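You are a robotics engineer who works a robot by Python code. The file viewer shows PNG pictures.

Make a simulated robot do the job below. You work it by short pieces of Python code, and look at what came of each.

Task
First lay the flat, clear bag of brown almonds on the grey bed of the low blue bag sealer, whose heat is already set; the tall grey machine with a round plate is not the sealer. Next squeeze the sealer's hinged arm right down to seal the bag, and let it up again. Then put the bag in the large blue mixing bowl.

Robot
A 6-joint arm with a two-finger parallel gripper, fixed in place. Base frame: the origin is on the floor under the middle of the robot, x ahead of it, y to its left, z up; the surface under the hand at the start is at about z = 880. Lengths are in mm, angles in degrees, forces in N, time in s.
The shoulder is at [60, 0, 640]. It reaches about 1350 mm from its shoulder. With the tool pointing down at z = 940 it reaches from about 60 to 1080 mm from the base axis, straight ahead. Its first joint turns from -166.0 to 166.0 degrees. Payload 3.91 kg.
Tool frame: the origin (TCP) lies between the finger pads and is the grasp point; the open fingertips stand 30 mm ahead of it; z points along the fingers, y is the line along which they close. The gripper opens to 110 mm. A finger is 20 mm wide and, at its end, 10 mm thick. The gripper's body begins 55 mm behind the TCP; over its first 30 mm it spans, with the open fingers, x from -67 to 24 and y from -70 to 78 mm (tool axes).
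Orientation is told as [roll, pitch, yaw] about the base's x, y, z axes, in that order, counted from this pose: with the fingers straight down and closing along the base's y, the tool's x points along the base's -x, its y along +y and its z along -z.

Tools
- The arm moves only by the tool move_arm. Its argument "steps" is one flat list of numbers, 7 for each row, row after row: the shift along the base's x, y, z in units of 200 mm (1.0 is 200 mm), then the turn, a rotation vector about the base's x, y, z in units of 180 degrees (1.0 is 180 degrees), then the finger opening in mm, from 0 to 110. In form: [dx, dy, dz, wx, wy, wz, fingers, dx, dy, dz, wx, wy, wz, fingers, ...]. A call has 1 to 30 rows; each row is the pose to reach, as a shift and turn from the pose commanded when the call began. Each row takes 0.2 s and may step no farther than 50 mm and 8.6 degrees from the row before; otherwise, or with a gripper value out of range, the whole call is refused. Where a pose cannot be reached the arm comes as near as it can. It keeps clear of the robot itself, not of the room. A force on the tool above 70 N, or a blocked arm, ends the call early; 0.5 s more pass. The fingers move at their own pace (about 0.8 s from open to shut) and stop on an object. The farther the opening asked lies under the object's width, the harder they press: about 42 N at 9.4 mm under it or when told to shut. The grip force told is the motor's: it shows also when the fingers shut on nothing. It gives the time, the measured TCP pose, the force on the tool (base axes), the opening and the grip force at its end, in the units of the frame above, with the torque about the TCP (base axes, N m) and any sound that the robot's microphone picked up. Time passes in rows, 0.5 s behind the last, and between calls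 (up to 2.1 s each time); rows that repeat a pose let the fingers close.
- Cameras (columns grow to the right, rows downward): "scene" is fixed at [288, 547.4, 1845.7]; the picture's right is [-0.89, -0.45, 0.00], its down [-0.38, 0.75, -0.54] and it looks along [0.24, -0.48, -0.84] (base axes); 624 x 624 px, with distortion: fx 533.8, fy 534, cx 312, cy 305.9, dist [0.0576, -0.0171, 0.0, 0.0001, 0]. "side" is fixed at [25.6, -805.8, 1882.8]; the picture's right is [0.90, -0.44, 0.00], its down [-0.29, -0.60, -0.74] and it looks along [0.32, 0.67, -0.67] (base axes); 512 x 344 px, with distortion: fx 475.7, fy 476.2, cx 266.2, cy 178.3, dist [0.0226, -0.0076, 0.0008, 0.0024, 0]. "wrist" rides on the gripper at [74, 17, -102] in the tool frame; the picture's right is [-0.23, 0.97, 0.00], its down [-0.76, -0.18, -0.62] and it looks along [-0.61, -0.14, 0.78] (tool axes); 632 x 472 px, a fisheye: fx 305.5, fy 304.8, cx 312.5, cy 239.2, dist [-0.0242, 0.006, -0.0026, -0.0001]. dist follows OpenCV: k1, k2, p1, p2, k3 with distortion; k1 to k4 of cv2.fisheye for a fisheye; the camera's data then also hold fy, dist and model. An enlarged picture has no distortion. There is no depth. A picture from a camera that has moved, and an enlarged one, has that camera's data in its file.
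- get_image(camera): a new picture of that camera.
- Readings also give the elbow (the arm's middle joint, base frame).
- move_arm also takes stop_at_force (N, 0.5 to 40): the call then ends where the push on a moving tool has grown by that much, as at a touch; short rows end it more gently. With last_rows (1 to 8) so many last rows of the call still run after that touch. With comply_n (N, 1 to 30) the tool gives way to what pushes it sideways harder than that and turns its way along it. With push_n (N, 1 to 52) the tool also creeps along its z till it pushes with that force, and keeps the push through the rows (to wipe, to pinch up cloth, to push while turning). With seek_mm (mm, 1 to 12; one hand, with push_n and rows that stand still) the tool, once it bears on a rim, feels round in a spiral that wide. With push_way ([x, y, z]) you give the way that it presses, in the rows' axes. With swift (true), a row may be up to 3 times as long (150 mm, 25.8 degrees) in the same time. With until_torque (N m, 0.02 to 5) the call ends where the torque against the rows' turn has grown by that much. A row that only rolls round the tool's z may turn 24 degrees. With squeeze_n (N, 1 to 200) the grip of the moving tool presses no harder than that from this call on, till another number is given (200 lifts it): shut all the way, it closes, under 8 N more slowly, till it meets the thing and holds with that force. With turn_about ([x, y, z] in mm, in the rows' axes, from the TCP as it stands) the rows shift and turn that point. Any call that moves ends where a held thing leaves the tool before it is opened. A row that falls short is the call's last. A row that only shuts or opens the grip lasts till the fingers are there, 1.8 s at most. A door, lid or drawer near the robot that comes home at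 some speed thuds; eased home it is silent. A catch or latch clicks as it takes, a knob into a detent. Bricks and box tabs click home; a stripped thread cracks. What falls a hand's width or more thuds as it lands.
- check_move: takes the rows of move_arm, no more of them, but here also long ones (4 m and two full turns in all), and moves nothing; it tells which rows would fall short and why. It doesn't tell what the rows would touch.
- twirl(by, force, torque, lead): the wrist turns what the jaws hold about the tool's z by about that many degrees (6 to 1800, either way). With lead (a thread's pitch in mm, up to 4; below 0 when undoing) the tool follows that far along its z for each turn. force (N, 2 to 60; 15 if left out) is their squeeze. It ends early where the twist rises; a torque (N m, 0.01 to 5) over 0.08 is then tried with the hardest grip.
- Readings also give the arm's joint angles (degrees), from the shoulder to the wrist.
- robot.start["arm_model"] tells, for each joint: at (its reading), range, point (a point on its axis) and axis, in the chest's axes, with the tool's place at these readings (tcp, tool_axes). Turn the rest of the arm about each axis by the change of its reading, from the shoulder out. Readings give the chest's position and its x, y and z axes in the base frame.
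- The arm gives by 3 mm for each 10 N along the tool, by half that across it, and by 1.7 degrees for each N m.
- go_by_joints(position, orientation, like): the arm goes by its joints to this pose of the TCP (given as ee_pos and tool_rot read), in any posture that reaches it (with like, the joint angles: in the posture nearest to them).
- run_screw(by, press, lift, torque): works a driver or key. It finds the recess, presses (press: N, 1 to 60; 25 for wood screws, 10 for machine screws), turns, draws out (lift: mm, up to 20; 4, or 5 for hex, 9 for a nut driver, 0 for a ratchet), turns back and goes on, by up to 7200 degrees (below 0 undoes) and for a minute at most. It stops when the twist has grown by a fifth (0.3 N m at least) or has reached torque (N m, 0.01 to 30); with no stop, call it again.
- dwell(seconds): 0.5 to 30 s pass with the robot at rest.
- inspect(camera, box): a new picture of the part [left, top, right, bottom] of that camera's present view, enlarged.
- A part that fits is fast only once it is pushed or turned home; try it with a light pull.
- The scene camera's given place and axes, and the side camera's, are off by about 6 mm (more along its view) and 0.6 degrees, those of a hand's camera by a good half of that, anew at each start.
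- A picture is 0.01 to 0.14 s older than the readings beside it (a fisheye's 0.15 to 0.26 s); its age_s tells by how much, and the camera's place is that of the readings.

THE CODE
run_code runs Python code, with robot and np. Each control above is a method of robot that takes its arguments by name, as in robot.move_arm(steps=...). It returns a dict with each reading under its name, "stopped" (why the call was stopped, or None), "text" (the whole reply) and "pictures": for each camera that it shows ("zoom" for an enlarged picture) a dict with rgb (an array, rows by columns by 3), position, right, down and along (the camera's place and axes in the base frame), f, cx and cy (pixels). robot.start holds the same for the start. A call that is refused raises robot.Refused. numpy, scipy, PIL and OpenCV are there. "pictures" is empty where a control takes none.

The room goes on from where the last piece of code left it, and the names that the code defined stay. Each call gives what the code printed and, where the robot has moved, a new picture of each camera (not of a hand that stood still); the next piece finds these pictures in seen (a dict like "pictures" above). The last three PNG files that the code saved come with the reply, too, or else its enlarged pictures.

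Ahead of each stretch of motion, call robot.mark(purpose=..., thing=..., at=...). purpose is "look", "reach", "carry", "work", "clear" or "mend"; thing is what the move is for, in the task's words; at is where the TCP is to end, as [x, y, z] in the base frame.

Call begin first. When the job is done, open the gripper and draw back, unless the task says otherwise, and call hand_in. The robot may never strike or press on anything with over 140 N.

Request:
begin()

```text
The code runs in /workdir/runs/start0.
time: 0.0
ee_pos: [591.3, -49.9, 1285.4]
tool_rot: [0.0, 0.1, -0.1]
ft_force: [-0.5, 0.0, -0.4]
moment: [-0.02, 0.0, -0.01]
gripper_width: 110.0
grasp_force: 0.1
joint angles: [5.5, 0.0, 0.0, 66.5, 0.1, 113.3, -5.4]
elbow: [107.5, -3.0, 1231.1]
chest position: [61.6, 0.9, 639.0]
chest axes: [[1.0, 0.0, -0.0028], [0.0, 1.0, 0.0002], [0.0028, -0.0002, 1.0]]
at 0 s; pictures: scene, wrist, side
```

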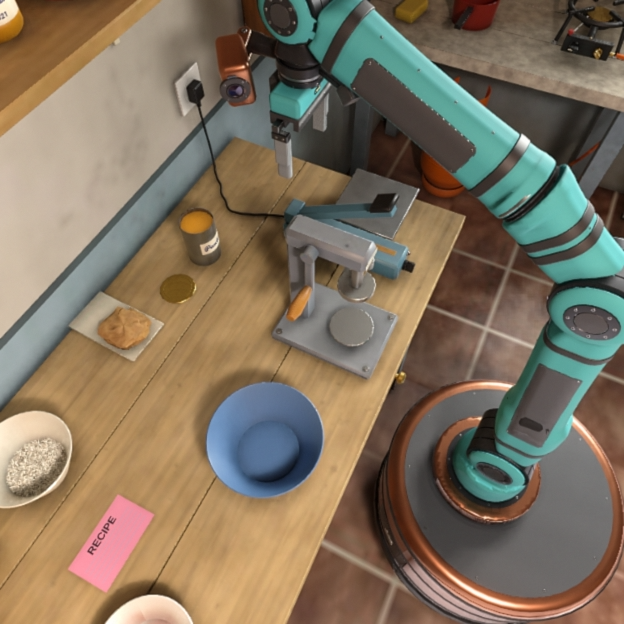

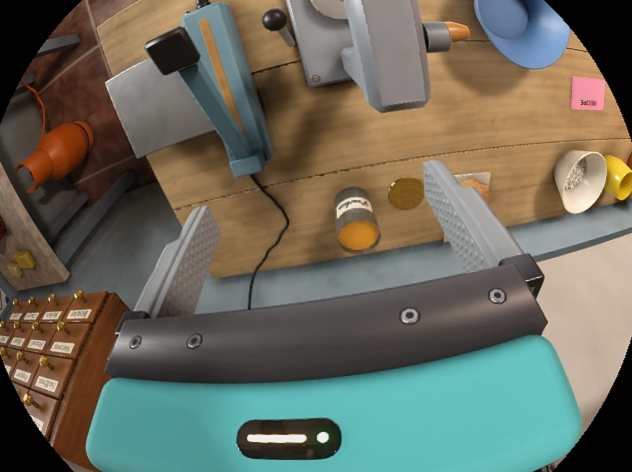

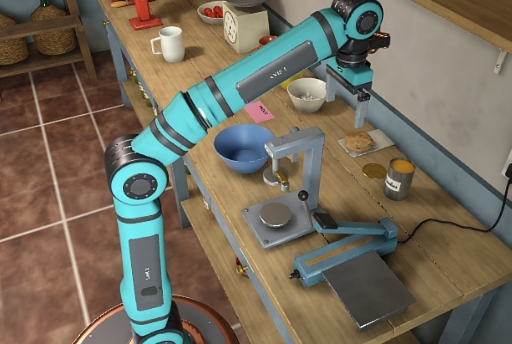

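```python
print(robot.start.keys())
for k,v in robot.start['pictures'].items():
    print(k,{a:b for a,b in v.items() if a!='rgb'})
print(robot.start['arm_model'])
r=robot.inspect(camera='scene',box=[60,270,180,390])
print(r['text'])
r=robot.inspect(camera='scene',box=[270,150,440,320])
r=robot.inspect(camera='side',box=[280,195,430,345])
```

```text
dict_keys(['stopped', 'text', 'time', 'ee_pos', 'tool_rot', 'ft_force', 'moment', 'gripper_width', 'grasp_force', 'joint angles', 'elbow', 'chest position', 'chest axes', 'pictures', 'arm_model'])
scene {'position': array([ 288. ,  547.4, 1845.7]), 'right': array([-0.8937, -0.4487,  0.    ]), 'down': array([-0.3787,  0.7544, -0.5361]), 'along': array([ 0.2405, -0.4791, -0.8441]), 'f': 533.8, 'cx': 312.0, 'cy': 305.9, 'fy': 534.0, 'dist': array([ 0.0576, -0.0171,  0.    ,  0.0001,  0.    ]), 'model': 'radial', 'age_s': 0.094}
wrist {'position': array([ 517.6,  -34.1, 1389.9]), 'right': array([0.2289, 0.9735, 0.0027]), 'down': array([ 0.7606, -0.1805,  0.6237]), 'along': array([ 0.6076, -0.1407, -0.7818]), 'f': 305.5, 'cx': 312.5, 'cy': 239.2, 'fy': 304.8, 'dist': array([-0.0242,  0.006 , -0.0026, -0.0001]), 'model': 'fisheye', 'age_s': 0.224}
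side {'position': array([  25.6, -805.8, 1882.8]), 'right': array([ 0.8997, -0.4365,  0.    ]), 'down': array([-0.2915, -0.6008, -0.7443]), 'along': array([ 0.3249,  0.6697, -0.6678]), 'f': 475.7, 'cx': 266.2, 'cy': 178.3, 'fy': 476.2, 'dist': array([ 0.0226, -0.0076,  0.0008,  0.0024,  0.    ]), 'model': 'radial', 'age_s': 0.089}
{'at': [5.5, 0.03, 0.0, 66.47, 0.05, 113.32, -5.44], 'range': [[-164.0, 164.0], [-84.0, 118.0], [0.0, 0.0], [2.0, 147.0], [-164.0, 164.0], [-115.0, 115.0], [-172.0, 172.0]], 'point': [[-1.4, 0.1, -149.3], [-1.8, 0.1, 0.7], [-2.2, 0.1, 178.5], [42.9, -4.2, 593.6], [184.0, -17.8, 706.2], [523.3, -50.5, 855.6], [523.7, -50.5, 785.6]], 'axis': [[0.0028, -0.0002, -1.0], [0.0958, 0.9954, 0.0001], [0.0, 0.0, 0.0], [0.0958, 0.9954, 0.0001], [0.9117, -0.0878, 0.4013], [0.0955, 0.9954, 0.0009], [0.0061, 0.0003, -1.0]], 'slides': [False, False, False, False, False, False, False], 'tcp': [524.5, -50.5, 650.6], 'tool_axes': [[-1.0, 0.0007, -0.0061], [0.0007, 1.0, 0.0003], [0.0061, 0.0003, -1.0]]}
5.23 times; it has an f, cx and cy of its own
Traceback (most recent call last):
  File "code1", line 8, in <module>
    r=robot.inspect(camera='side',box=[280,195,430,345])
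Refused: 345 is not a number from 0 to 344
at 0 s; pictures: 002_zoom.png, 003_zoom.png
```

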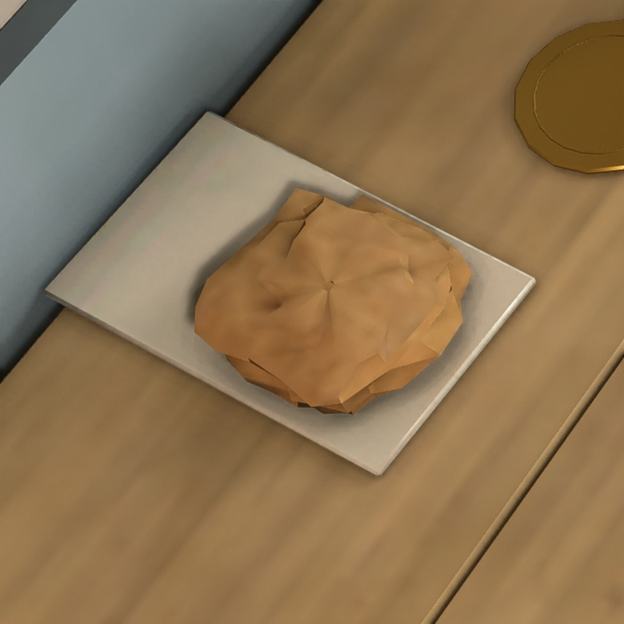

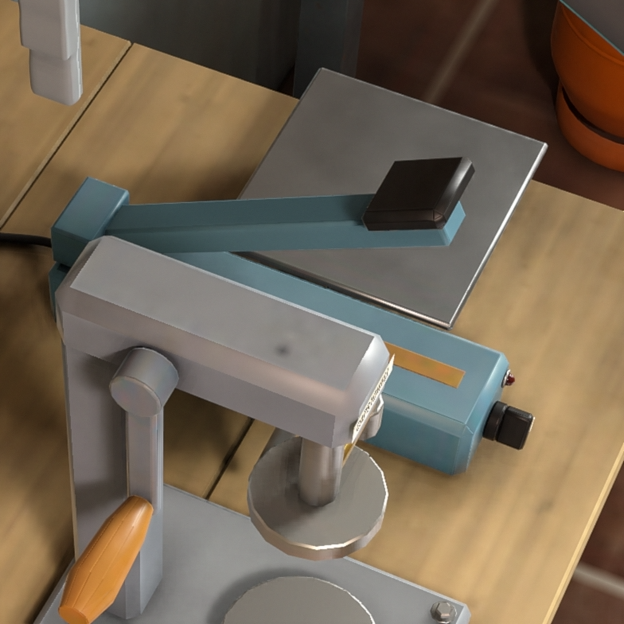

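```python
Z={}
Z['sc_bag']=robot.inspect(camera='scene',box=[60,270,180,390])['pictures']['zoom']
Z['sc_seal']=robot.inspect(camera='scene',box=[270,150,440,320])['pictures']['zoom']
Z['si_seal']=robot.inspect(camera='side',box=[280,194,430,344])['pictures']['zoom']
Z['si_bag']=robot.inspect(camera='side',box=[325,105,425,205])['pictures']['zoom']
Z['wr_seal']=robot.inspect(camera='wrist',box=[90,0,310,220])['pictures']['zoom']
for k,v in Z.items():
    print(k,v['rgb'].shape,{a:b for a,b in v.items() if a!='rgb'})
```

```text
sc_bag (624, 624, 3) {'position': array([ 288. ,  547.4, 1845.7]), 'right': array([-0.8937, -0.4487,  0.    ]), 'down': array([-0.3787,  0.7544, -0.5361]), 'along': array([ 0.2405, -0.4791, -0.8441]), 'f': 2789.9, 'cx': 1306.2, 'cy': 186.7, 'age_s': 0.094}
sc_seal (624, 624, 3) {'position': array([ 288. ,  547.4, 1845.7]), 'right': array([-0.8937, -0.4487,  0.    ]), 'down': array([-0.3787,  0.7544, -0.5361]), 'along': array([ 0.2405, -0.4791, -0.8441]), 'f': 1964.6, 'cx': 154.3, 'cy': 571.3, 'age_s': 0.094}
si_seal (346, 512, 3) {'position': array([  25.6, -805.8, 1882.8]), 'right': array([ 0.8997, -0.4365,  0.    ]), 'down': array([-0.2915, -0.6008, -0.7443]), 'along': array([ 0.3249,  0.6697, -0.6678]), 'f': 1101.1, 'cx': 51.6, 'cy': -36.2, 'age_s': 0.089}
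si_bag (346, 512, 3) {'position': array([  25.6, -805.8, 1882.8]), 'right': array([ 0.8997, -0.4365,  0.    ]), 'down': array([-0.2915, -0.6008, -0.7443]), 'along': array([ 0.3249,  0.6697, -0.6678]), 'f': 1648.9, 'cx': -119.8, 'cy': 253.3, 'age_s': 0.089}
wr_seal (632, 632, 3) {'position': array([ 517.6,  -34.1, 1389.9]), 'right': array([0.2289, 0.9735, 0.0027]), 'down': array([ 0.7606, -0.1805,  0.6237]), 'along': array([ 0.6076, -0.1407, -0.7818]), 'f': 460.9, 'cx': 624.4, 'cy': 660.9, 'age_s': 0.224}
at 0 s; pictures: 006_zoom.png, 007_zoom.png, 008_zoom.png
```

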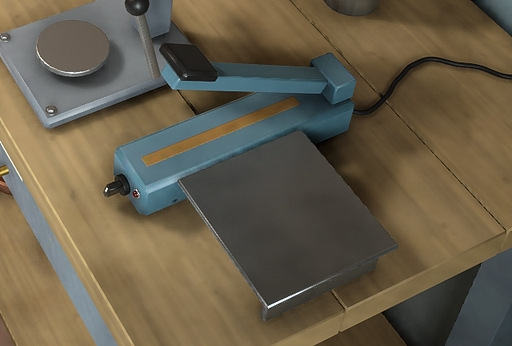

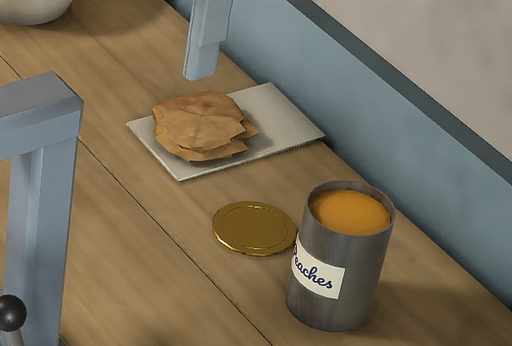

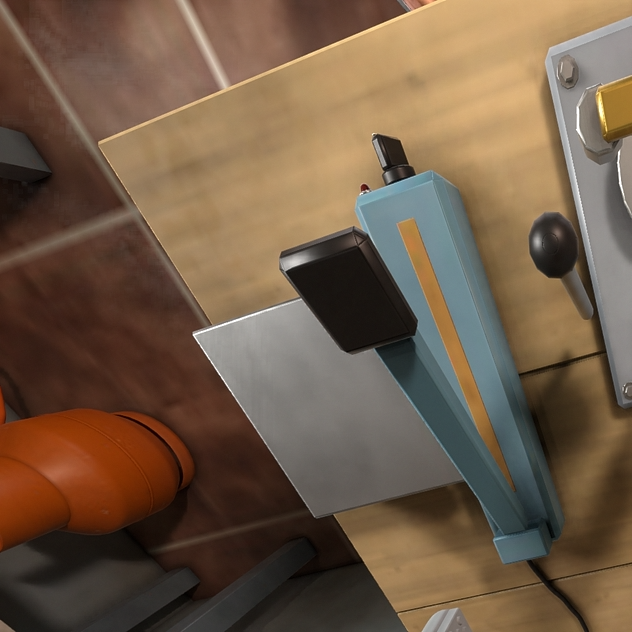

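```python
import cv2
from PIL import Image, ImageDraw
def ray(p,u,v):
    f=p['f'];fy=p.get('fy',f)
    m=p.get('model')
    if m=='radial':
        K=np.array([[f,0,p['cx']],[0,fy,p['cy']],[0,0,1.]])
        x,y=cv2.undistortPoints(np.array([[[u,v]]],float),K,np.array(p['dist'],float))[0,0]
    elif m=='fisheye':
        xd=(u-p['cx'])/f; yd=(v-p['cy'])/fy; td=np.hypot(xd,yd); k=p['dist']; t=td
        for i in range(30): t=td/(1+k[0]*t**2+k[1]*t**4+k[2]*t**6+k[3]*t**8)
        d=np.sin(t)*(xd/td*p['right']+yd/td*p['down'])+np.cos(t)*p['along']
        return np.array(p['position'],float),d/np.linalg.norm(d)
    else:
        x=(u-p['cx'])/f;y=(v-p['cy'])/fy
    d=x*np.array(p['right'])+y*np.array(p['down'])+np.array(p['along'])
    return np.array(p['position'],float),d/np.linalg.norm(d)
def onz(p,u,v,z):
    o,d=ray(p,u,v); return o+d*(z-o[2])/d[2]
def tri(*obs):
    A=np.zeros((3,3));b=np.zeros(3);R=[]
    for p,u,v in obs:
        o,d=ray(p,u,v);M=np.eye(3)-np.outer(d,d);A+=M;b+=M@o;R.append((o,M))
    X=np.linalg.solve(A,b)
    return X.round(1),[round(float(np.linalg.norm(M@(X-o))),1) for o,M in R]
def proj(p,X):
    X=np.array(X,float)-p['position'];x,y,z=X@p['right'],X@p['down'],X@p['along']
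    f=p['f'];fy=p.get('fy',f);m=p.get('model')
    if m=='fisheye':
        r=np.hypot(x,y);t=np.arctan2(r,z);k=p['dist'];td=t*(1+k[0]*t**2+k[1]*t**4+k[2]*t**6+k[3]*t**8)
        return np.array([f*td*x/r+p['cx'],fy*td*y/r+p['cy']])
    x/=z;y/=z
    if m=='radial':
        k=p['dist'];r2=x*x+y*y;s=1+k[0]*r2+k[1]*r2**2+k[4]*r2**3
        x,y=x*s+2*k[2]*x*y+k[3]*(r2+2*x*x),y*s+k[2]*(r2+2*y*y)+2*k[3]*x*y
    return np.array([f*x+p['cx'],fy*y+p['cy']])
a,b=Z['sc_bag'],Z['si_bag']
print('bag')
for (p,q) in [((208,112),(326,137)),((46,291),(271,83)),((380,473),(127,123)),((535,280),(179,179))]:
    print(tri((a,*p),(b,*q)), onz(a,*p,884).round(1), onz(b,*q,884).round(1))
print('lump',tri((a,331,286),(b,200,115)))
a,b,c=Z['sc_seal'],Z['si_seal'],Z['wr_seal']
print('bed')
print(tri((a,321,68),(b,398,246),(c,316,517)))
print(tri((a,547,144),(b,267,306),(c,193,334)))
print(tri((a,450,324),(b,179,179)))
print('strip')
print(tri((a,465,371),(b,146,166),(c,398,223)))
print(tri((a,459,388),(b,143,157),(c,414,219)))
print('pad')
print(tri((a,468,157),(b,182,75),(c,282,264)))
print(tri((a,394,161),(b,213,71),(c,344,350)))
print(tri((a,436,206),(b,161,46),(c,357,242)))
print(tri((a,367,212),(b,192,44),(c,413,329)))
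Z['wr_bag']=robot.inspect(camera='wrist',box=[420,150,520,250])['pictures']['zoom']
Z['sc_bowl']=robot.inspect(camera='scene',box=[190,365,340,515])['pictures']['zoom']
Z['si_bowl']=robot.inspect(camera='side',box=[200,105,340,255])['pictures']['zoom']
```

```text
bag
(array([993. , 169.5, 873.1]), [1.0, 1.0]) [986.2 173.4 884. ] [981.2 158.5 884. ]
(array([997. , 268. , 872.9]), [0.2, 0.2]) [989.2 271.2 884. ] [986.1 256.2 884. ]
(array([825.9, 274.4, 873.8]), [0.6, 0.6]) [821.  277.1 884. ] [817.1 263.3 884. ]
(array([822.4, 176. , 874.8]), [0.4, 0.4]) [817.8 179.4 884. ] [814.7 166.9 884. ]
lump (array([876.4, 224.7, 901.6]), [1.3, 1.3])
bed
(array([ 624.5, -382.5,  922.5]), [5.7, 2.1, 4.3])
(array([ 465.4, -381.8,  925. ]), [5.4, 2.5, 3.6])
(array([ 467.7, -213.6,  923.1]), [2.9, 2.9])
strip
(array([ 443.4, -184.1,  925.3]), [5.2, 2.8, 2.8])
(array([ 444.2, -171.8,  924.9]), [3.2, 0.6, 2.8])
pad
(array([ 468.1, -200. , 1076.1]), [6.9, 5.3, 2.9])
(array([ 507.5, -197.3, 1059.6]), [7.0, 5.0, 4.5])
(array([ 469.3, -157.6, 1077.3]), [7.2, 5.9, 2.4])
(array([ 507.2, -154.9, 1059. ]), [5.3, 3.8, 2.6])
at 0 s; pictures: 009_zoom.png, 010_zoom.png, 011_zoom.png
```

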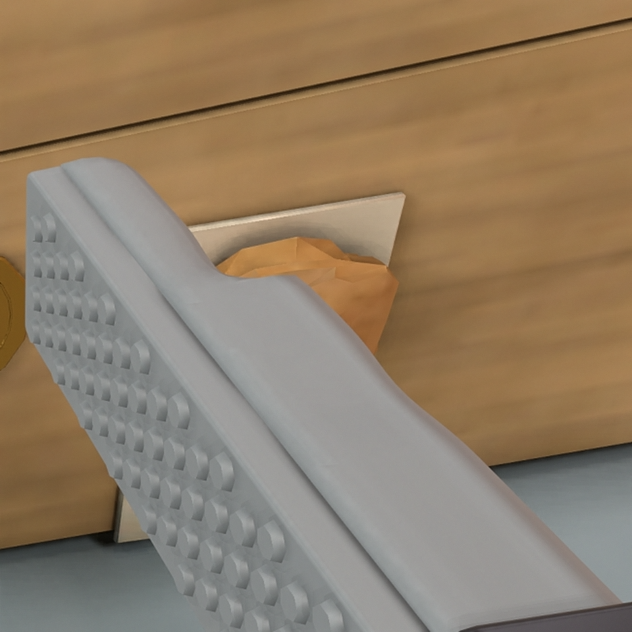

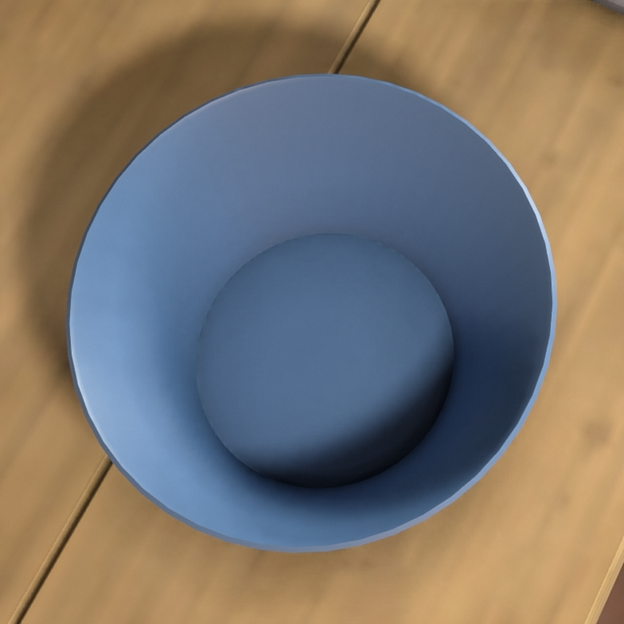

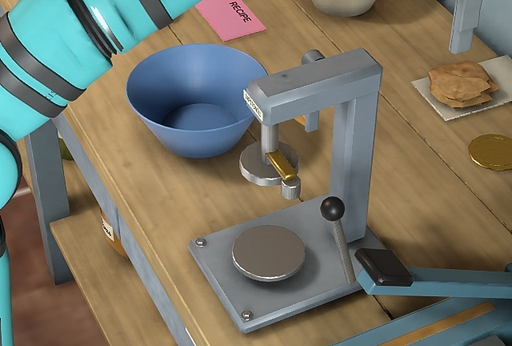

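```python
Z['sc_hand']=robot.inspect(camera='scene',box=[190,0,380,190])['pictures']['zoom']
Z['si_hand']=robot.inspect(camera='side',box=[270,0,450,140])['pictures']['zoom']
Z['si_bag2']=robot.inspect(camera='side',box=[325,120,405,170])['pictures']['zoom']
```

```text
at 0 s; pictures: 012_zoom.png, 013_zoom.png, 014_zoom.png
```

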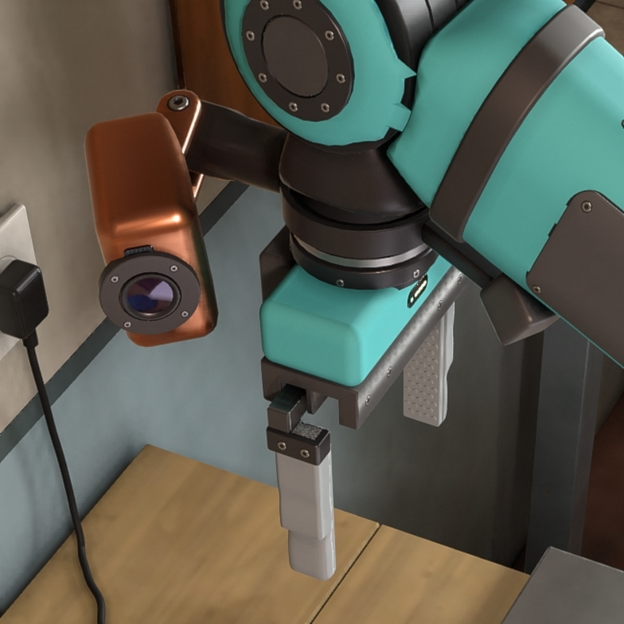

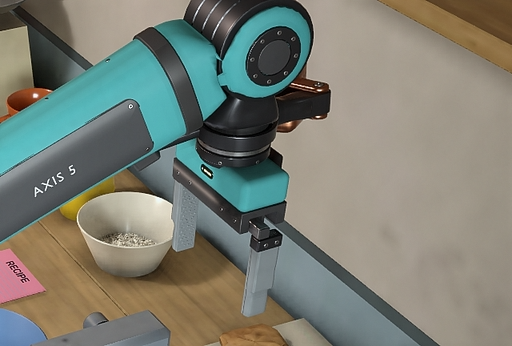

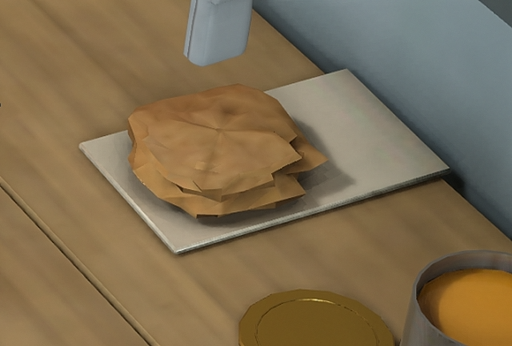

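```python
a,b=Z['sc_hand'],Z['si_hand']
print('bolt',tri((a,178,102),(b,313,83)))
print('finger tips', tri((a,312,574),(b,184,247)), tri((a,424,422),(b,254,313)))
Z['si_hand2']=robot.inspect(camera='side',box=[330,10,410,70])['pictures']['zoom']
Z['sc_wall']=robot.inspect(camera='scene',box=[0,60,300,360])['pictures']['zoom']
Z['si_wall']=robot.inspect(camera='side',box=[330,100,512,300])['pictures']['zoom']
```

```text
bolt (array([ 681.5,  -36.8, 1428.8]), [3.5, 3.5])
finger tips (array([ 599.8,   16.8, 1250.3]), [1.5, 1.5]) (array([ 600.5, -104.4, 1249.1]), [1.7, 1.7])
at 0 s; pictures: 015_zoom.png, 016_zoom.png, 017_zoom.png
```

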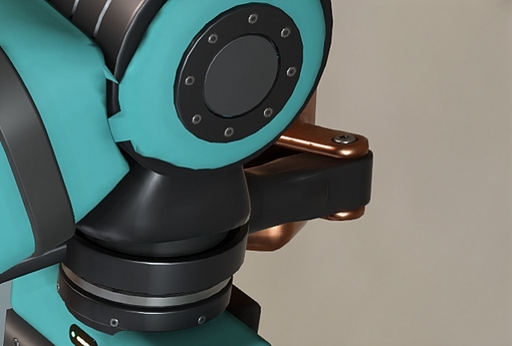

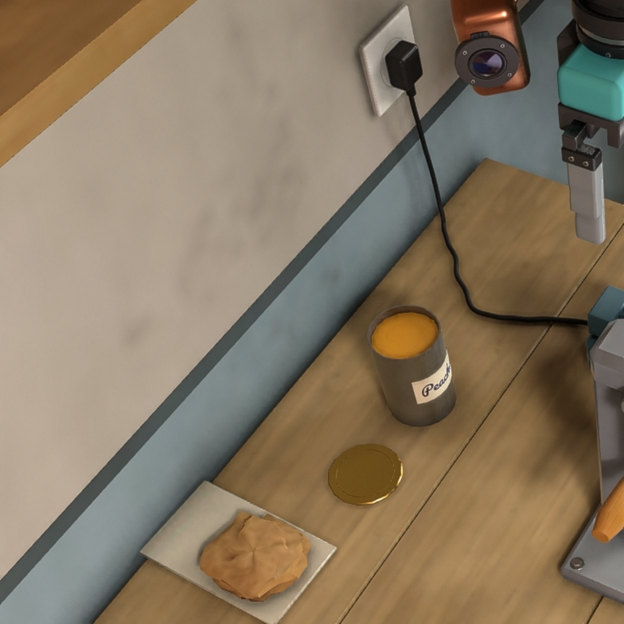

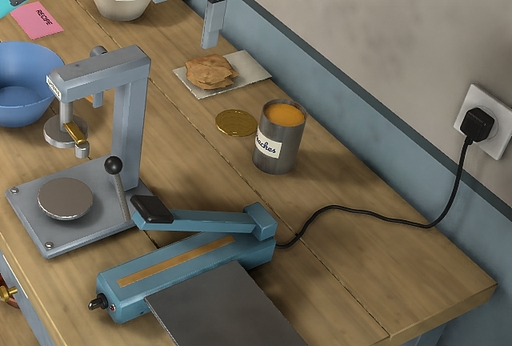

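```python
Z['sc_f']=robot.inspect(camera='scene',box=[250,90,350,190])['pictures']['zoom']
Z['si_f']=robot.inspect(camera='side',box=[305,75,385,130])['pictures']['zoom']
Z['wr_mid']=robot.inspect(camera='wrist',box=[190,0,490,300])['pictures']['zoom']
```

```text
at 0 s; pictures: 018_zoom.png, 019_zoom.png, 020_zoom.png
```

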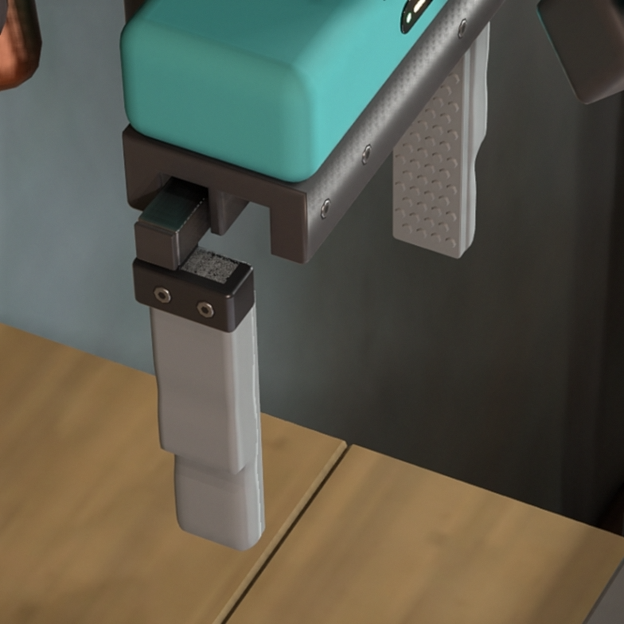

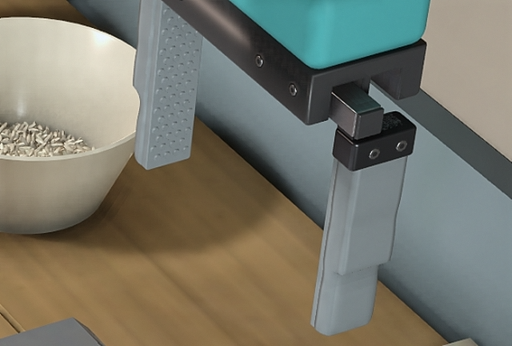

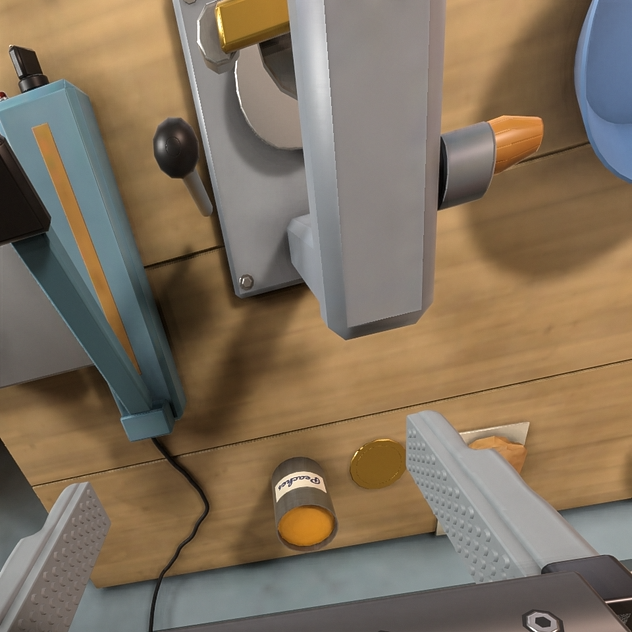

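```python
from scipy.optimize import least_squares
from scipy.spatial.transform import Rotation as Rot
def camof(k): return {'sc':'scene','si':'side','wr':'wrist'}[k[:2]]
known=[('sc_f',394,238,[601.3,-104.9,1255.4]),('sc_f',460,259,[581.3,-104.9,1255.4]),('sc_f',178,529,[601.3,15.1,1255.4]),('sc_f',247,552,[581.3,15.1,1255.4]),
('si_f',147,170,[581.3,5.1,1255.4]),('si_f',190,157,[601.3,5.1,1255.4]),('si_f',326,337,[581.3,-114.9,1255.4]),('si_f',372,322,[601.3,-114.9,1255.4]),
('wr_mid',406,416,[581.3,5.1,1255.4]),('wr_mid',406,470,[601.3,5.1,1255.4]),('wr_mid',89,483,[581.3,-104.9,1255.4]),('wr_mid',110,522,[601.3,-104.9,1255.4])]
ties={
'bagA':[('sc_bag',208,112),('si_bag',326,137),('wr_bag',117,543)],
'bagB':[('sc_bag',46,291),('si_bag',271,83)],
'bagC':[('sc_bag',380,473),('si_bag',127,123),('wr_bag',405,193)],
'bagD':[('sc_bag',535,280),('si_bag',179,179)],
'lump':[('sc_bag',331,286),('si_bag2',218,130)],
'bed1':[('sc_seal',321,68),('si_seal',398,246),('wr_seal',316,517)],
'bed2':[('sc_seal',547,144),('si_seal',267,306),('wr_seal',193,334)],
'bed3':[('sc_seal',450,324),('si_seal',179,179)],
'st1':[('sc_seal',465,371),('si_seal',146,166),('wr_seal',398,223)],
'st2':[('sc_seal',459,388),('si_seal',143,157),('wr_seal',414,219)],
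'bolt':[('sc_hand',178,102),('si_hand2',343,139)],
'tabcorner':[('sc_wall',486,158),('si_wall',497,284),('wr_mid',98,587)],
'pbolt1':[('sc_seal',443,611),('si_seal',51,110),('wr_seal',568,70)],
'pbolt2':[('sc_wall',577,564),],
'out1':[('sc_wall',404,3),('si_wall',513,112)],
'out2':[('sc_wall',360,46),('si_wall',472,84)],
'out3':[('sc_wall',377,115),('si_wall',453,124)],
}
ties={k:v for k,v in ties.items() if len(v)>1 and k!='out1'}
def adj(p,x):
    q=dict(p);R=Rot.from_rotvec(np.radians(x[3:6])).as_matrix()
    q['position']=p['position']+x[:3]
    for n in('right','down','along'): q[n]=R@p[n]
    return q
names=list(ties)
X0=np.array([tri(*[(Z[k],u,v) for k,u,v in ties[n]])[0] for n in names])
ci={'scene':0,'side':1,'wrist':2}
basef={'scene':534,'side':476,'wrist':305}
def res(x):
    r=[]
    for i,(sp,sr) in enumerate([(5,.5),(5,.5),(3,.35)]):
        r+=list(x[6*i:6*i+3]/sp)+list(x[6*i+3:6*i+6]/sr)
    P=x[18:].reshape(-1,3)
    def e(k,u,v,X,s=0.4):
        c=camof(k);p=adj(Z[k],x[6*ci[c]:6*ci[c]+6]);return list((proj(p,X)-[u,v])/max(1.0,(s*p['f']/basef[c])))
    for k,u,v,X in known: r+=e(k,u,v,X,0.8 if k[:2]!='wr' else 2)
    for n,X in zip(names,P):
        for k,u,v in ties[n]: r+=e(k,u,v,X)
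    return np.array(r)
s=least_squares(res,np.r_[np.zeros(18),X0.ravel()],loss='soft_l1')
CX=s.x[:18].reshape(3,6);print(CX.round(2))
for n,X in zip(names,s.x[18:].reshape(-1,3)):print(n,X.round(1))
print(res(s.x).round(1))
def C(k): return adj(Z[k],CX[ci[camof(k)]])
```

```text
[[-3.85 -6.58 -0.22  0.13 -0.03 -0.46]
 [ 0.23 -0.21  1.02  0.07  0.2  -0.05]
 [-2.61  1.11 -5.09 -0.37  0.12  0.06]]
bagA [982.7 161.8 879.6]
bagB [986.8 259.9 879.4]
bagC [817.4 267.4 879.7]
bagD [813.4 169.6 880.5]
lump [868.2 217.2 907. ]
bed1 [ 617.3 -383.4  924.8]
bed2 [ 459.4 -382.6  926.5]
bed3 [ 460.1 -215.7  927.3]
st1 [ 438.3 -185.3  927.5]
st2 [ 438.9 -172.9  927. ]
bolt [ 676.1  -46.9 1429.4]
tabcorner [ 977.4 -398.3  873.7]
pbolt1 [391.8 -45.1 896.5]
out2 [ 985.5 -228.5 1140.2]
out3 [ 983.8 -226.2 1059.8]
[-0.8 -1.3 -0.   0.3 -0.1 -0.9  0.  -0.   0.2  0.1  0.4 -0.1 -0.9  0.4
 -1.7 -1.   0.4  0.2 -0.4 -0.4  0.1 -0.1  0.  -0.3  0.6  0.2 -0.   0.1
  0.3  0.2 -0.4  0.1 -0.2  0.1 -0.1 -0.1 -0.2 -0.5  0.1 -0.5  0.8  1.
 -0.  -0.1  0.4 -0.2  0.1 -0.4 -0.1 -0.1 -0.2  0.2  0.1  0.1 -0.2  0.2
  0.1  0.3 -0.3 -0.3 -0.6  0.4  0.1  0.1  0.1 -0.1  0.3 -0.  -0.2  0.1
  0.2  0.4 -0.1 -0.4  0.1  0.1  0.2 -0.4 -0.1 -0.1 -0.1  0.1  0.2  0.8
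  1.  -0.4 -0.3 -0.  -1.7 -0.5 -1.1  0.4 -0.1 -0.2  0.1  0.1  0.1 -0.1
 -0.4  0.1 -0.3  0.2 -0.5  0.2  0.8  0.4  0.5 -0.5 -0.   0.2  0.4  0.6
  0.9 -1.1 -0.1 -0.1 -0.2  0.2]
at 0 s; pictures: none, as the robot has not moved
```

```python
def T(*obs): return tri(*[(C(k),u,v) for k,u,v in obs])
print('pad',T(('sc_seal',468,157),('si_seal',182,75),('wr_seal',282,264)))
print(T(('sc_seal',394,161),('si_seal',213,71),('wr_seal',344,350)))
print(T(('sc_seal',436,206),('si_seal',161,46),('wr_seal',357,242)))
print(T(('sc_seal',367,212),('si_seal',192,44),('wr_seal',413,329)))
print('knob',T(('si_seal',137,3),('wr_seal',553,244)),T(('si_bowl',332,208),('wr_mid',175,148)))
print('strip far',T(('si_seal',299,105),('wr_seal',507,488)), onz(C('si_seal'),299,105,927.3), onz(C('si_seal'),295,97,927.3))
print('hinge block',T(('sc_seal',88,178),('si_seal',356,80),('wr_seal',503,565)),T(('sc_seal',52,226),('si_seal',332,53),('wr_seal',548,555)))
print('press top',T(('sc_seal',103,245),('si_bowl',376,63),('wr_mid',347,326)),T(('sc_seal',70,285),('si_bowl',360,47),('wr_mid',420,311)),T(('sc_seal',372,338),('si_bowl',267,94)))
# bowl rim fit
rim_sc=[(330,73),(210,101),(120,180),(68,320),(105,455),(200,530),(300,552),(430,517),(520,430),(557,300),(530,190),(440,102)]
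rim_si=[(126,90),(140,62),(190,44),(235,50),(150,122),(200,131),(240,121)]
bot_sc=[(330,233),(230,275),(197,360),(235,455),(320,488),(420,440),(454,350),(420,270)]
def rr(x):
    r=[]
    for k,pts in(('sc_bowl',rim_sc),('si_bowl',rim_si)):
        for u,v in pts:
            P=onz(C(k),u,v,x[2]);r.append(np.hypot(P[0]-x[0],P[1]-x[1])-x[3])
    return r
s2=least_squares(rr,[520,300,980,100]);print('rim',s2.x.round(1),np.round(rr(s2.x),1))
for z in (880,885,890):
    P=np.array([onz(C('sc_bowl'),u,v,z) for u,v in bot_sc])
    s3=least_squares(lambda x:np.hypot(P[:,0]-x[0],P[:,1]-x[1])-x[2],[520,300,60]);print('bottom',z,s3.x.round(1))
lump=[(295,189),(196,305),(198,335),(245,378),(300,406),(352,413),(405,388),(462,322),(471,268),(430,228),(362,196)]
for z in (885,895):
    print(z,np.array([onz(C('sc_bag'),u,v,z)[:2] for u,v in lump]).round(0).tolist())
lump2=[(128,120),(132,168),(160,200),(197,216),(275,207),(304,193),(327,161),(280,100),(243,85),(170,97)]
for z in (885,895):
    print(z,np.array([onz(C('si_bag2'),u,v,z)[:2] for u,v in lump2]).round(0).tolist())
print('can',T(('sc_wall',405,333),('si_wall',285,112)),'lid',T(('sc_wall',366,473),('si_wall',236,122)))
Z['sc_bag3']=robot.inspect(camera='scene',box=[65,280,170,370])['pictures']['zoom']
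Z['si_seal2']=robot.inspect(camera='side',box=[305,200,405,270])['pictures']['zoom']
Z['sc_all']=robot.inspect(camera='scene',box=[180,150,460,430])['pictures']['zoom']
```

```text
pad (array([ 462.8, -201. , 1077.4]), [2.4, 3.0, 1.0])
(array([ 501.8, -198.4, 1061.3]), [1.8, 2.7, 1.4])
(array([ 464.1, -158.7, 1079. ]), [3.1, 3.7, 1.3])
(array([ 501.7, -156.1, 1061.1]), [1.3, 1.6, 1.1])
knob (array([ 485.4,  -67.2, 1048.9]), [0.0, 0.0]) (array([ 485.3,  -67.3, 1049. ]), [0.6, 0.6])
strip far (array([ 636.6, -183. ,  922.4]), [2.2, 2.2]) [ 635.8554438  -186.50586308  927.3       ] [ 638.79129975 -174.58939064  927.3       ]
hinge block (array([ 696.9, -203.3,  955.9]), [1.2, 0.5, 1.5]) (array([ 697.6, -156.8,  956.1]), [0.3, 0.3, 0.5])
press top (array([ 574.5,    5.8, 1165.9]), [1.4, 1.5, 1.9]) (array([ 574.3,   37.5, 1168.9]), [0.7, 1.7, 1.2]) (array([ 441.3,    6.9, 1170.1]), [0.0, 0.0])
rim [487.9 307.9 958.1  99.3] [ 1.2  1.  -0.4  0.9  1.9  0.3  0.1 -0.2 -0.3 -0.4  0.7  0.9 -0.6  0.4
 -0.7 -2.6  0.6 -0.9 -1.9]
bottom 880 [489.7 307.6  56.4]
bottom 885 [488.6 308.8  56.1]
bottom 890 [487.6 310.   55.9]
885 [[923.0, 179.0], [925.0, 240.0], [915.0, 251.0], [887.0, 258.0], [860.0, 259.0], [840.0, 253.0], [828.0, 234.0], [825.0, 200.0], [837.0, 178.0], [863.0, 170.0], [896.0, 170.0]]
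895 [[916.0, 183.0], [918.0, 244.0], [909.0, 254.0], [881.0, 261.0], [854.0, 262.0], [834.0, 256.0], [822.0, 238.0], [820.0, 204.0], [831.0, 182.0], [857.0, 174.0], [890.0, 173.0]]
885 [[848.0, 269.0], [827.0, 233.0], [825.0, 203.0], [835.0, 183.0], [876.0, 172.0], [896.0, 175.0], [923.0, 192.0], [932.0, 248.0], [922.0, 268.0], [880.0, 277.0]]
895 [[840.0, 258.0], [819.0, 222.0], [817.0, 193.0], [827.0, 174.0], [867.0, 162.0], [888.0, 165.0], [914.0, 182.0], [923.0, 237.0], [913.0, 257.0], [872.0, 266.0]]
can (array([838.1, -28.9, 987.3]), [1.3, 1.3]) lid (array([837.4,  81.1, 880.5]), [0.1, 0.1])
at 0 s; pictures: 021_zoom.png, 022_zoom.png, 023_zoom.png
```

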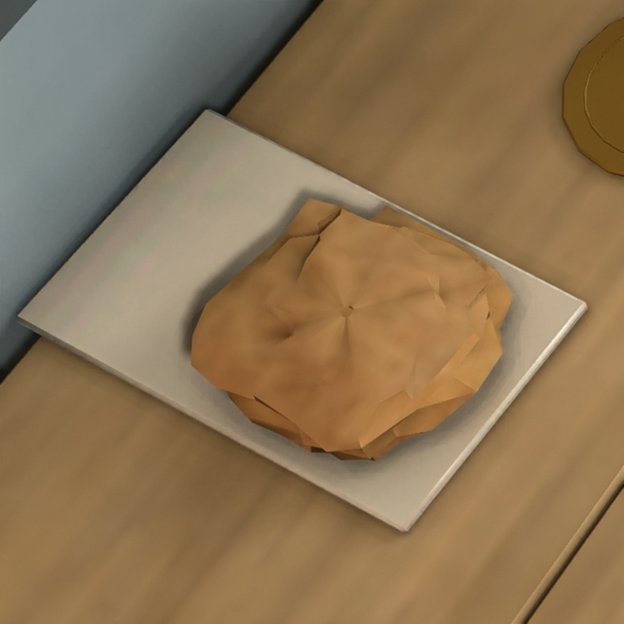

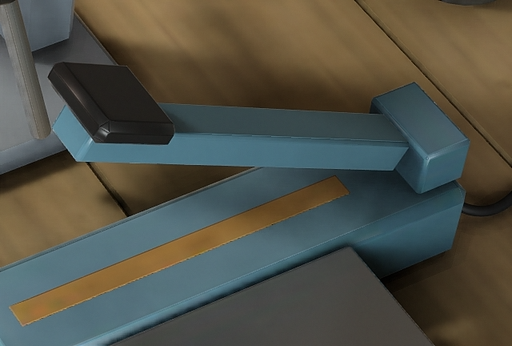

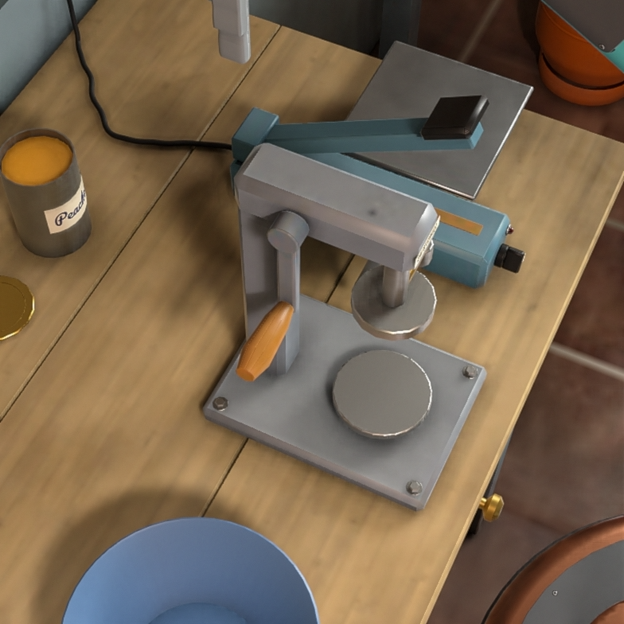

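```python
AM=robot.start['arm_model'];CH=np.array(robot.start['chest position']);CA=np.array(robot.start['chest axes'])
q0=np.array(AM['at']);PT=np.array(AM['point'],float);AX=np.array(AM['axis'],float)
def tobase(p): return CH+CA.T@p
def fk(q):
    Ts=[];M=np.eye(4)
    for i in range(7):
        if np.linalg.norm(AX[i])>0:
            R=Rot.from_rotvec(AX[i]/np.linalg.norm(AX[i])*np.radians(q[i]-q0[i])).as_matrix()
            A=np.eye(4);A[:3,:3]=R;A[:3,3]=PT[i]-R@PT[i];M=M@A
        Ts.append(M.copy())
    B=np.eye(4);B[:3,:3]=CA.T;B[:3,3]=CH
    Ts=[B@t for t in Ts]
    ap=lambda t,p:t[:3,:3]@p+t[:3,3]
    pts=np.array([ap(Ts[i],PT[i]) for i in range(7)])
    return ap(Ts[6],np.array(AM['tcp'])),Ts[6][:3,:3]@np.array(AM['tool_axes']).T,pts,Ts
R0=np.diag([-1.,1,-1])
def Rt(rpy): return Rot.from_euler('xyz',rpy,degrees=True).as_matrix()@R0
def ik(p,R,qi=None):
    qi=q0 if qi is None else qi
    def f(q):
        t,r,_,_=fk(q);return np.r_[t-p,200*Rot.from_matrix(r@R.T).as_rotvec(),(q[2])]
    s=least_squares(f,qi);return s.x
t,r,pts,_=fk(q0);print(t.round(1),r.round(3),pts.round(1))
for tilt in (0,10,20,30,40):
    q=ik(np.array([866,217,910.]),Rt([0,-tilt,-2.6]));t,r,pts,_=fk(q)
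    a,b=pts[4],pts[5];d=(b-a)/np.linalg.norm(b-a)
    out=[]
    for P in ([435,45,1160],[585,45,1160],[550,75,1150]):
        v=np.array(P)-a;out.append((round(v@d),round(np.linalg.norm(v-(v@d)*d))))
    print(tilt,q.round(1),pts[3].round(),a.round(),b.round(),out)
# overlay
t,r,pts,_=fk(q0);a,b=pts[4],pts[5];d=(b-a)/np.linalg.norm(b-a)
Z['sc_full']=robot.start['pictures']['scene'];Z['si_full']=robot.start['pictures']['side']
Z['sc_arm']=robot.inspect(camera='scene',box=[250,0,624,330])['pictures']['zoom']
Z['si_arm']=robot.inspect(camera='side',box=[100,0,400,200])['pictures']['zoom']
for k in('sc_arm','si_arm'):
    p=C(k);S=2 if k=='si_arm' else 1.5
    im=Image.fromarray(p['rgb']).resize((int(p['rgb'].shape[1]*S),int(p['rgb'].shape[0]*S)),Image.LANCZOS);dr=ImageDraw.Draw(im)
    for s_ in range(-100,380,40):
        X=a+s_*d;n=np.cross(d,X-p['position']);n/=np.linalg.norm(n)
        for rr_,col in((0,'red'),(40,'yellow'),(-40,'yellow'),(50,'blue'),(-50,'blue'),(60,'magenta'),(-60,'magenta')):
            u,v=proj(p,X+rr_*n)*S;dr.ellipse([u-2,v-2,u+2,v+2],fill=col)
        u,v=proj(p,X)*S;dr.text((u+4,v),str(s_),fill='white')
    im.save(k+'.png')
```

```text
[ 587.9  -49.7 1288.1] [[-1.     0.001  0.003]
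 [ 0.001  1.     0.   ]
 [-0.003  0.    -1.   ]] [[ 5.9800e+01  1.0000e+00  4.8970e+02]
 [ 5.9800e+01  1.0000e+00  6.3970e+02]
 [ 5.9900e+01  1.0000e+00  8.1750e+02]
 [ 1.0620e+02 -3.4000e+00  1.2325e+03]
 [ 2.4760e+02 -1.7000e+01  1.3447e+03]
 [ 5.8730e+02 -4.9800e+01  1.4931e+03]
 [ 5.8750e+02 -4.9800e+01  1.4231e+03]]
0 [-15.   24.4  -0.   75.1   0.   80.4  17.6] [ 337.   75. 1160.] [ 512.  122. 1177.] [ 866.  217. 1115.] [(-90, 63), (53, 94), (29, 60)]
10 [-15.8  21.   -0.   80.6  -3.4  68.9  19.3] [ 306.   70. 1177.] [ 480.  120. 1187.] [ 830.  219. 1112.] [(-57, 71), (85, 101), (62, 67)]
20 [-16.6  17.9  -0.   86.1  -7.7  57.3  22.3] [ 276.   66. 1190.] [ 450.  117. 1192.] [ 796.  220. 1103.] [(-26, 76), (114, 108), (92, 72)]
30 [-17.4  15.2   0.   91.4 -13.8  45.8  27.2] [ 251.   61. 1200.] [ 423.  115. 1194.] [ 764.  222. 1088.] [(0, 79), (137, 115), (117, 77)]
40 [-18.2  13.1   0.   96.5 -23.7  34.7  36.1] [ 230.   57. 1207.] [ 401.  113. 1192.] [ 734.  223. 1067.] [(21, 80), (155, 124), (136, 83)]
at 0 s; pictures: sc_arm.png, si_arm.png
```

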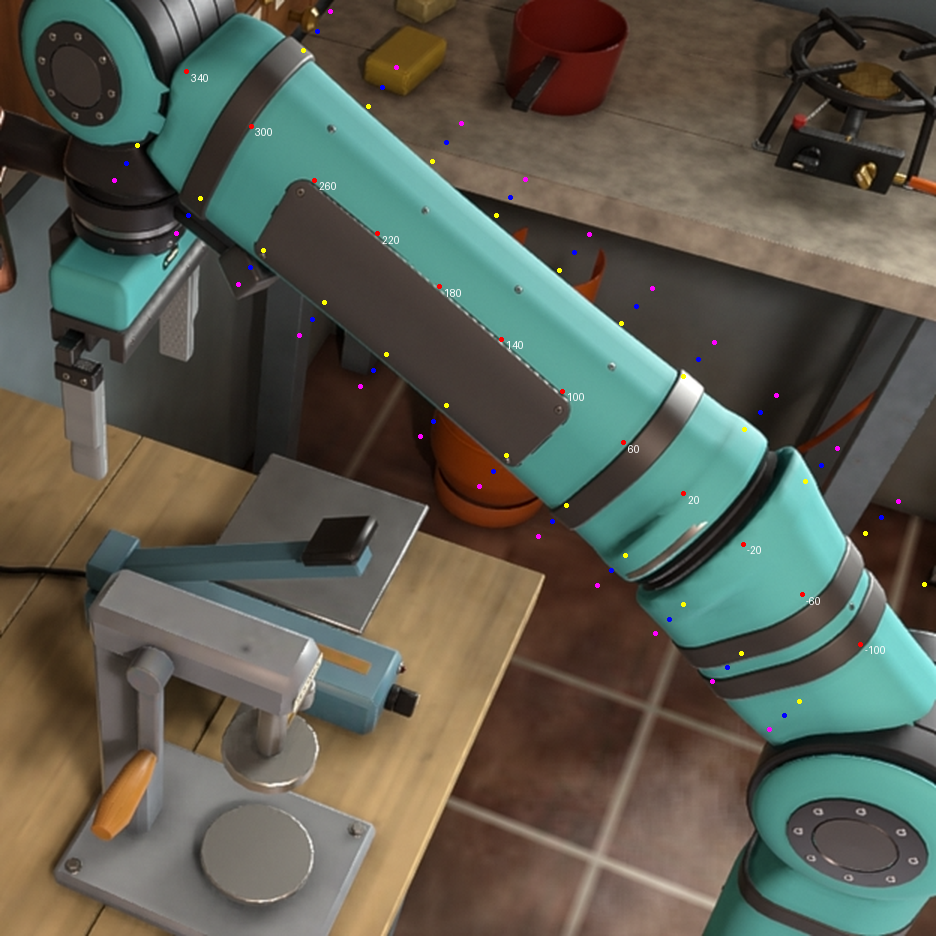

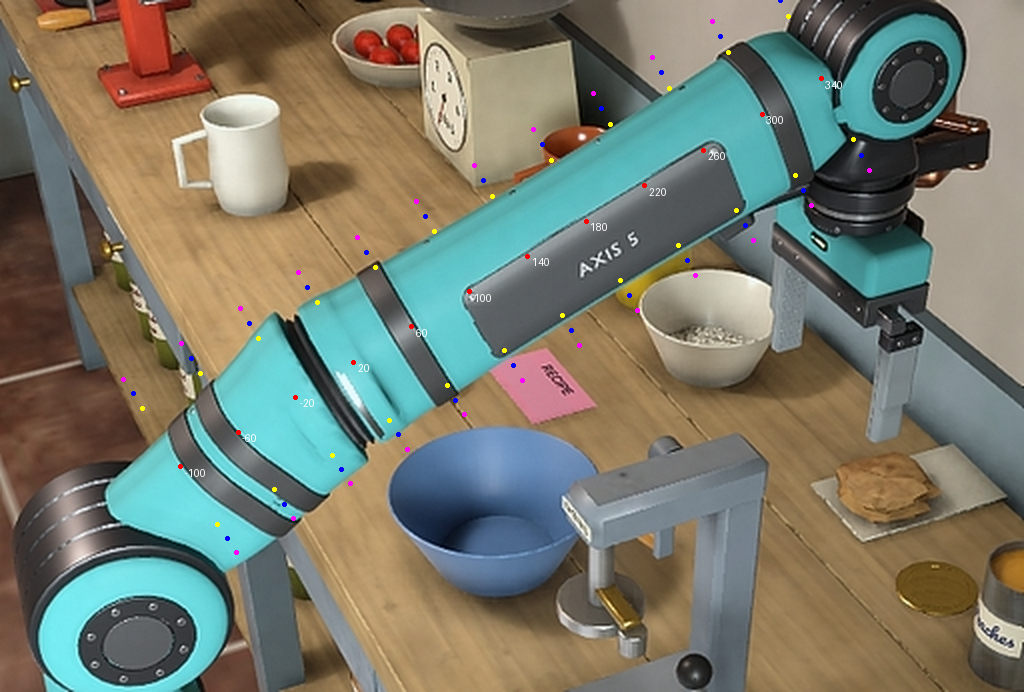

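```python
from scipy.interpolate import CubicSpline, PchipInterpolator
# shelf front edge: plane intersection
def plane(k,a,b):
    o,d1=ray(C(k),*a);_,d2=ray(C(k),*b);n=np.cross(d1,d2);return n/np.linalg.norm(n),o
n1,o1=plane('sc_full',(0,135),(160,2))
o,d=ray(C('si_full'),450,27);print('shelf',(o+d*((o1-o)@n1)/(d@n1)).round())
CMD={'p':np.array(robot.start['ee_pos'],float),'R':Rt([0,0.1,-0.1]),'g':110.}
def path(wps,vmax=42,wmax=7.5,ease=3,start=None,easeout=None):
    """wps: list of (pos, R, grip). smooth rows through them"""
    st=start or (CMD['p'],CMD['R'],CMD['g'])
    P=np.array([st[0]]+[w[0] for w in wps],float);Rs=[st[1]]+[w[1] for w in wps];G=np.array([st[2]]+[w[2] for w in wps],float)
    V=np.array([np.degrees(Rot.from_matrix(R@Rs[0].T).as_rotvec()) for R in Rs])
    seg=np.maximum(np.maximum(np.linalg.norm(np.diff(P,axis=0),axis=1)/vmax,np.linalg.norm(np.diff(V,axis=0),axis=1)/wmax),1e-3)
    u=np.r_[0,np.cumsum(seg)];fp=PchipInterpolator(u,P);fv=PchipInterpolator(u,V);fg=PchipInterpolator(u,G)
    uu=np.linspace(0,u[-1],600);pp=fp(uu);vv=fv(uu)
    c=np.r_[0,np.cumsum(np.maximum(np.linalg.norm(np.diff(pp,axis=0),axis=1)/vmax,np.linalg.norm(np.diff(vv,axis=0),axis=1)/wmax)+1e-9)]
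    eo=ease if easeout is None else easeout
    n=1
    while True:
        w=np.array([min(1,(i+1)/(ease+0.5),(n-i)/(eo+0.5)) for i in range(n)])
        if w.sum()>=c[-1]:break
        n+=1
    s=np.cumsum(w)/w.sum()*c[-1];us=np.interp(s,c,uu)
    return [(fp(x),Rot.from_rotvec(np.radians(fv(x))).as_matrix()@Rs[0],float(np.clip(fg(x),0,110))) for x in us]
def rows(poses):
    out=[]
    for p,R,g in poses: out+=list((np.array(p)-CMD['p'])/200)+list(Rot.from_matrix(R@CMD['R'].T).as_rotvec()/np.pi)+[g]
    return [float(x) for x in out]
def go(poses,**kw):
    r=robot.move_arm(steps=rows(poses),**kw)
    if r['stopped']: CMD.update(p=np.array(r['ee_pos'],float),R=Rt(r['tool_rot']),g=poses[-1][2])
    else: CMD.update(p=np.array(poses[-1][0],float),R=poses[-1][1],g=poses[-1][2])
    print(r['text']);return r
BOX={'presshead':([430,-4,1110],[590,48,1172]),'presscol':([535,-4,880],[590,48,1172]),'hub':([530,48,1110],[570,85,1155]),'handle':([530,48,960],[570,150,1120]),
 'pressbase':([378,-60,876],[600,105,900]),'knob':([468,-84,900],[502,-50,1066]),'can':([800,-66,876],[876,8,990]),'wall':([988,-2000,0],[1100,2000,2500]),
 'pad':([455,-203,1035],[505,-155,1082]),'arm1':([505,-196,1000],[560,-164,1052]),'arm2':([560,-196,970],[620,-164,1022]),'arm3':([620,-204,927],[700,-156,990]),
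 'sealer':([420,-216,876],[700,-144,927]),'bed':([459,-384,876],[618,-215,926])}
def bd(X,b):
    return np.linalg.norm(np.maximum(0,np.maximum(np.array(b[0])-X,X-np.array(b[1]))),axis=-1)
def grid(x,y,z,n=5): return np.array([[a,b,c] for a in np.linspace(*x,n) for b in np.linspace(*y,n) for c in np.linspace(*z,n)])
HAND={'body':grid((-26,26),(-78,78),(-120,-55),7),'back':grid((-67,-26),(-40,78),(-110,-55)),'housing':grid((-115,-50),(-15,95),(-165,-90)),'cam':grid((55,95),(0,35),(-125,-85),3)}
def clear(poses,qi=None,extra=None,skip=(),verbose=False):
    q=q0 if qi is None else np.array(qi);best={}
    for i,(p,R,g) in enumerate(poses):
        q=ik(p,R,q);_,_,pts,_=fk(q);a,b=pts[4],pts[5];d=(b-a)/np.linalg.norm(b-a)
        parts={k:(p+v@R.T,0) for k,v in HAND.items()}
        parts['fing']=(p+np.r_[grid((-10,10),(g/2,g/2+12),(-55,30),3),grid((-10,10),(-g/2-12,-g/2),(-55,30),3)]@R.T,0)
        parts['fore']=(np.array([a+s*d for s in range(0,380,15)]),48)
        parts['elb']=(np.array([a+s*(pts[3]-a) for s in np.linspace(0,1,8)]),58)
        parts['wrist']=(np.array([b+s*(p-b) for s in np.linspace(0,.4,4)]),60)
        if extra is not None: parts['bag']=(p+extra@R.T,0)
        for k,(X,r) in parts.items():
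            for n,bx in BOX.items():
                if n in skip: continue
                v=bd(X,bx).min()-r
                if v<best.get((k,n),(1e9,))[0]:best[(k,n)]=(round(v),i)
        if verbose:print(i,np.round(p),q.round())
    print(sorted([(v,k) for k,v in best.items() if v[0]<45]),'q end',q.round(1));return q
TILT=25;RG=Rt([0,-TILT,-2.6])
zt=RG[:,2]
# fingertip middle at lump's middle, lowest corner 3 mm over the film
tip=np.array([871,216.5,883+10*np.sin(np.radians(TILT))]);PG=tip-30*zt;print(PG)
PRE=PG+np.array([-25,1,75])
ps=path([([700,150,1200],Rt([0,-12,-1.3]),110),(PRE,RG,110)])
print(len(ps));clear(ps+[(PG,RG,110)],verbose=True)
print(robot.check_move(steps=rows(ps))['text'])
```

```text
shelf [ 789. -112. 1448.]
[858.33450383 217.07513682 914.41541623]
15
0 [ 595.  -39. 1284.] [  4.   0.  -0.  67.   0. 113.  -4.]
1 [ 604.  -17. 1280.] [  2.   1.  -0.  67.   0. 111.  -2.]
2 [ 617.   14. 1273.] [ -1.   1.  -0.  67.  -0. 109.   2.]
3 [ 633.   50. 1262.] [ -5.   2.  -0.  68.  -0. 106.   6.]
4 [ 651.   84. 1248.] [ -8.   2.  -0.  69.  -1. 102.   9.]
5 [ 670.  116. 1230.] [-11.   3.   0.  70.  -2.  98.  12.]
6 [ 692.  143. 1208.] [-14.   4.  -0.  71.  -3.  94.  14.]
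7 [ 716.  163. 1182.] [-15.   6.  -0.  73.  -4.  89.  16.]
8 [ 739.  180. 1152.] [-16.   7.  -0.  75.  -5.  83.  18.]
9 [ 760.  194. 1120.] [-17.   8.  -0.  77.  -6.  78.  19.]
10 [ 780.  205. 1086.] [-18.   9.  -0.  80.  -7.  73.  21.]
11 [ 800.  213. 1051.] [-18.  10.   0.  82.  -8.  67.  22.]
12 [ 817.  217. 1020.] [-18.  11.   0.  84.  -9.  63.  23.]
13 [ 828.  218. 1000.] [-18.  12.  -0.  85. -10.  60.  24.]
14 [833. 218. 989.] [-18.  13.   0.  86. -10.  58.  24.]
15 [858. 217. 914.] [-17.  16.  -0.  89. -10.  52.  25.]
[((-10, 15), ('fore', 'handle')), ((12, 15), ('elb', 'presshead')), ((14, 15), ('fore', 'hub')), ((24, 15), ('fore', 'presshead'))] q end [-17.2  15.7  -0.   89.4 -10.5  51.7  24.6]
every row is in reach
at 0 s; pictures: scene, wrist, side
```

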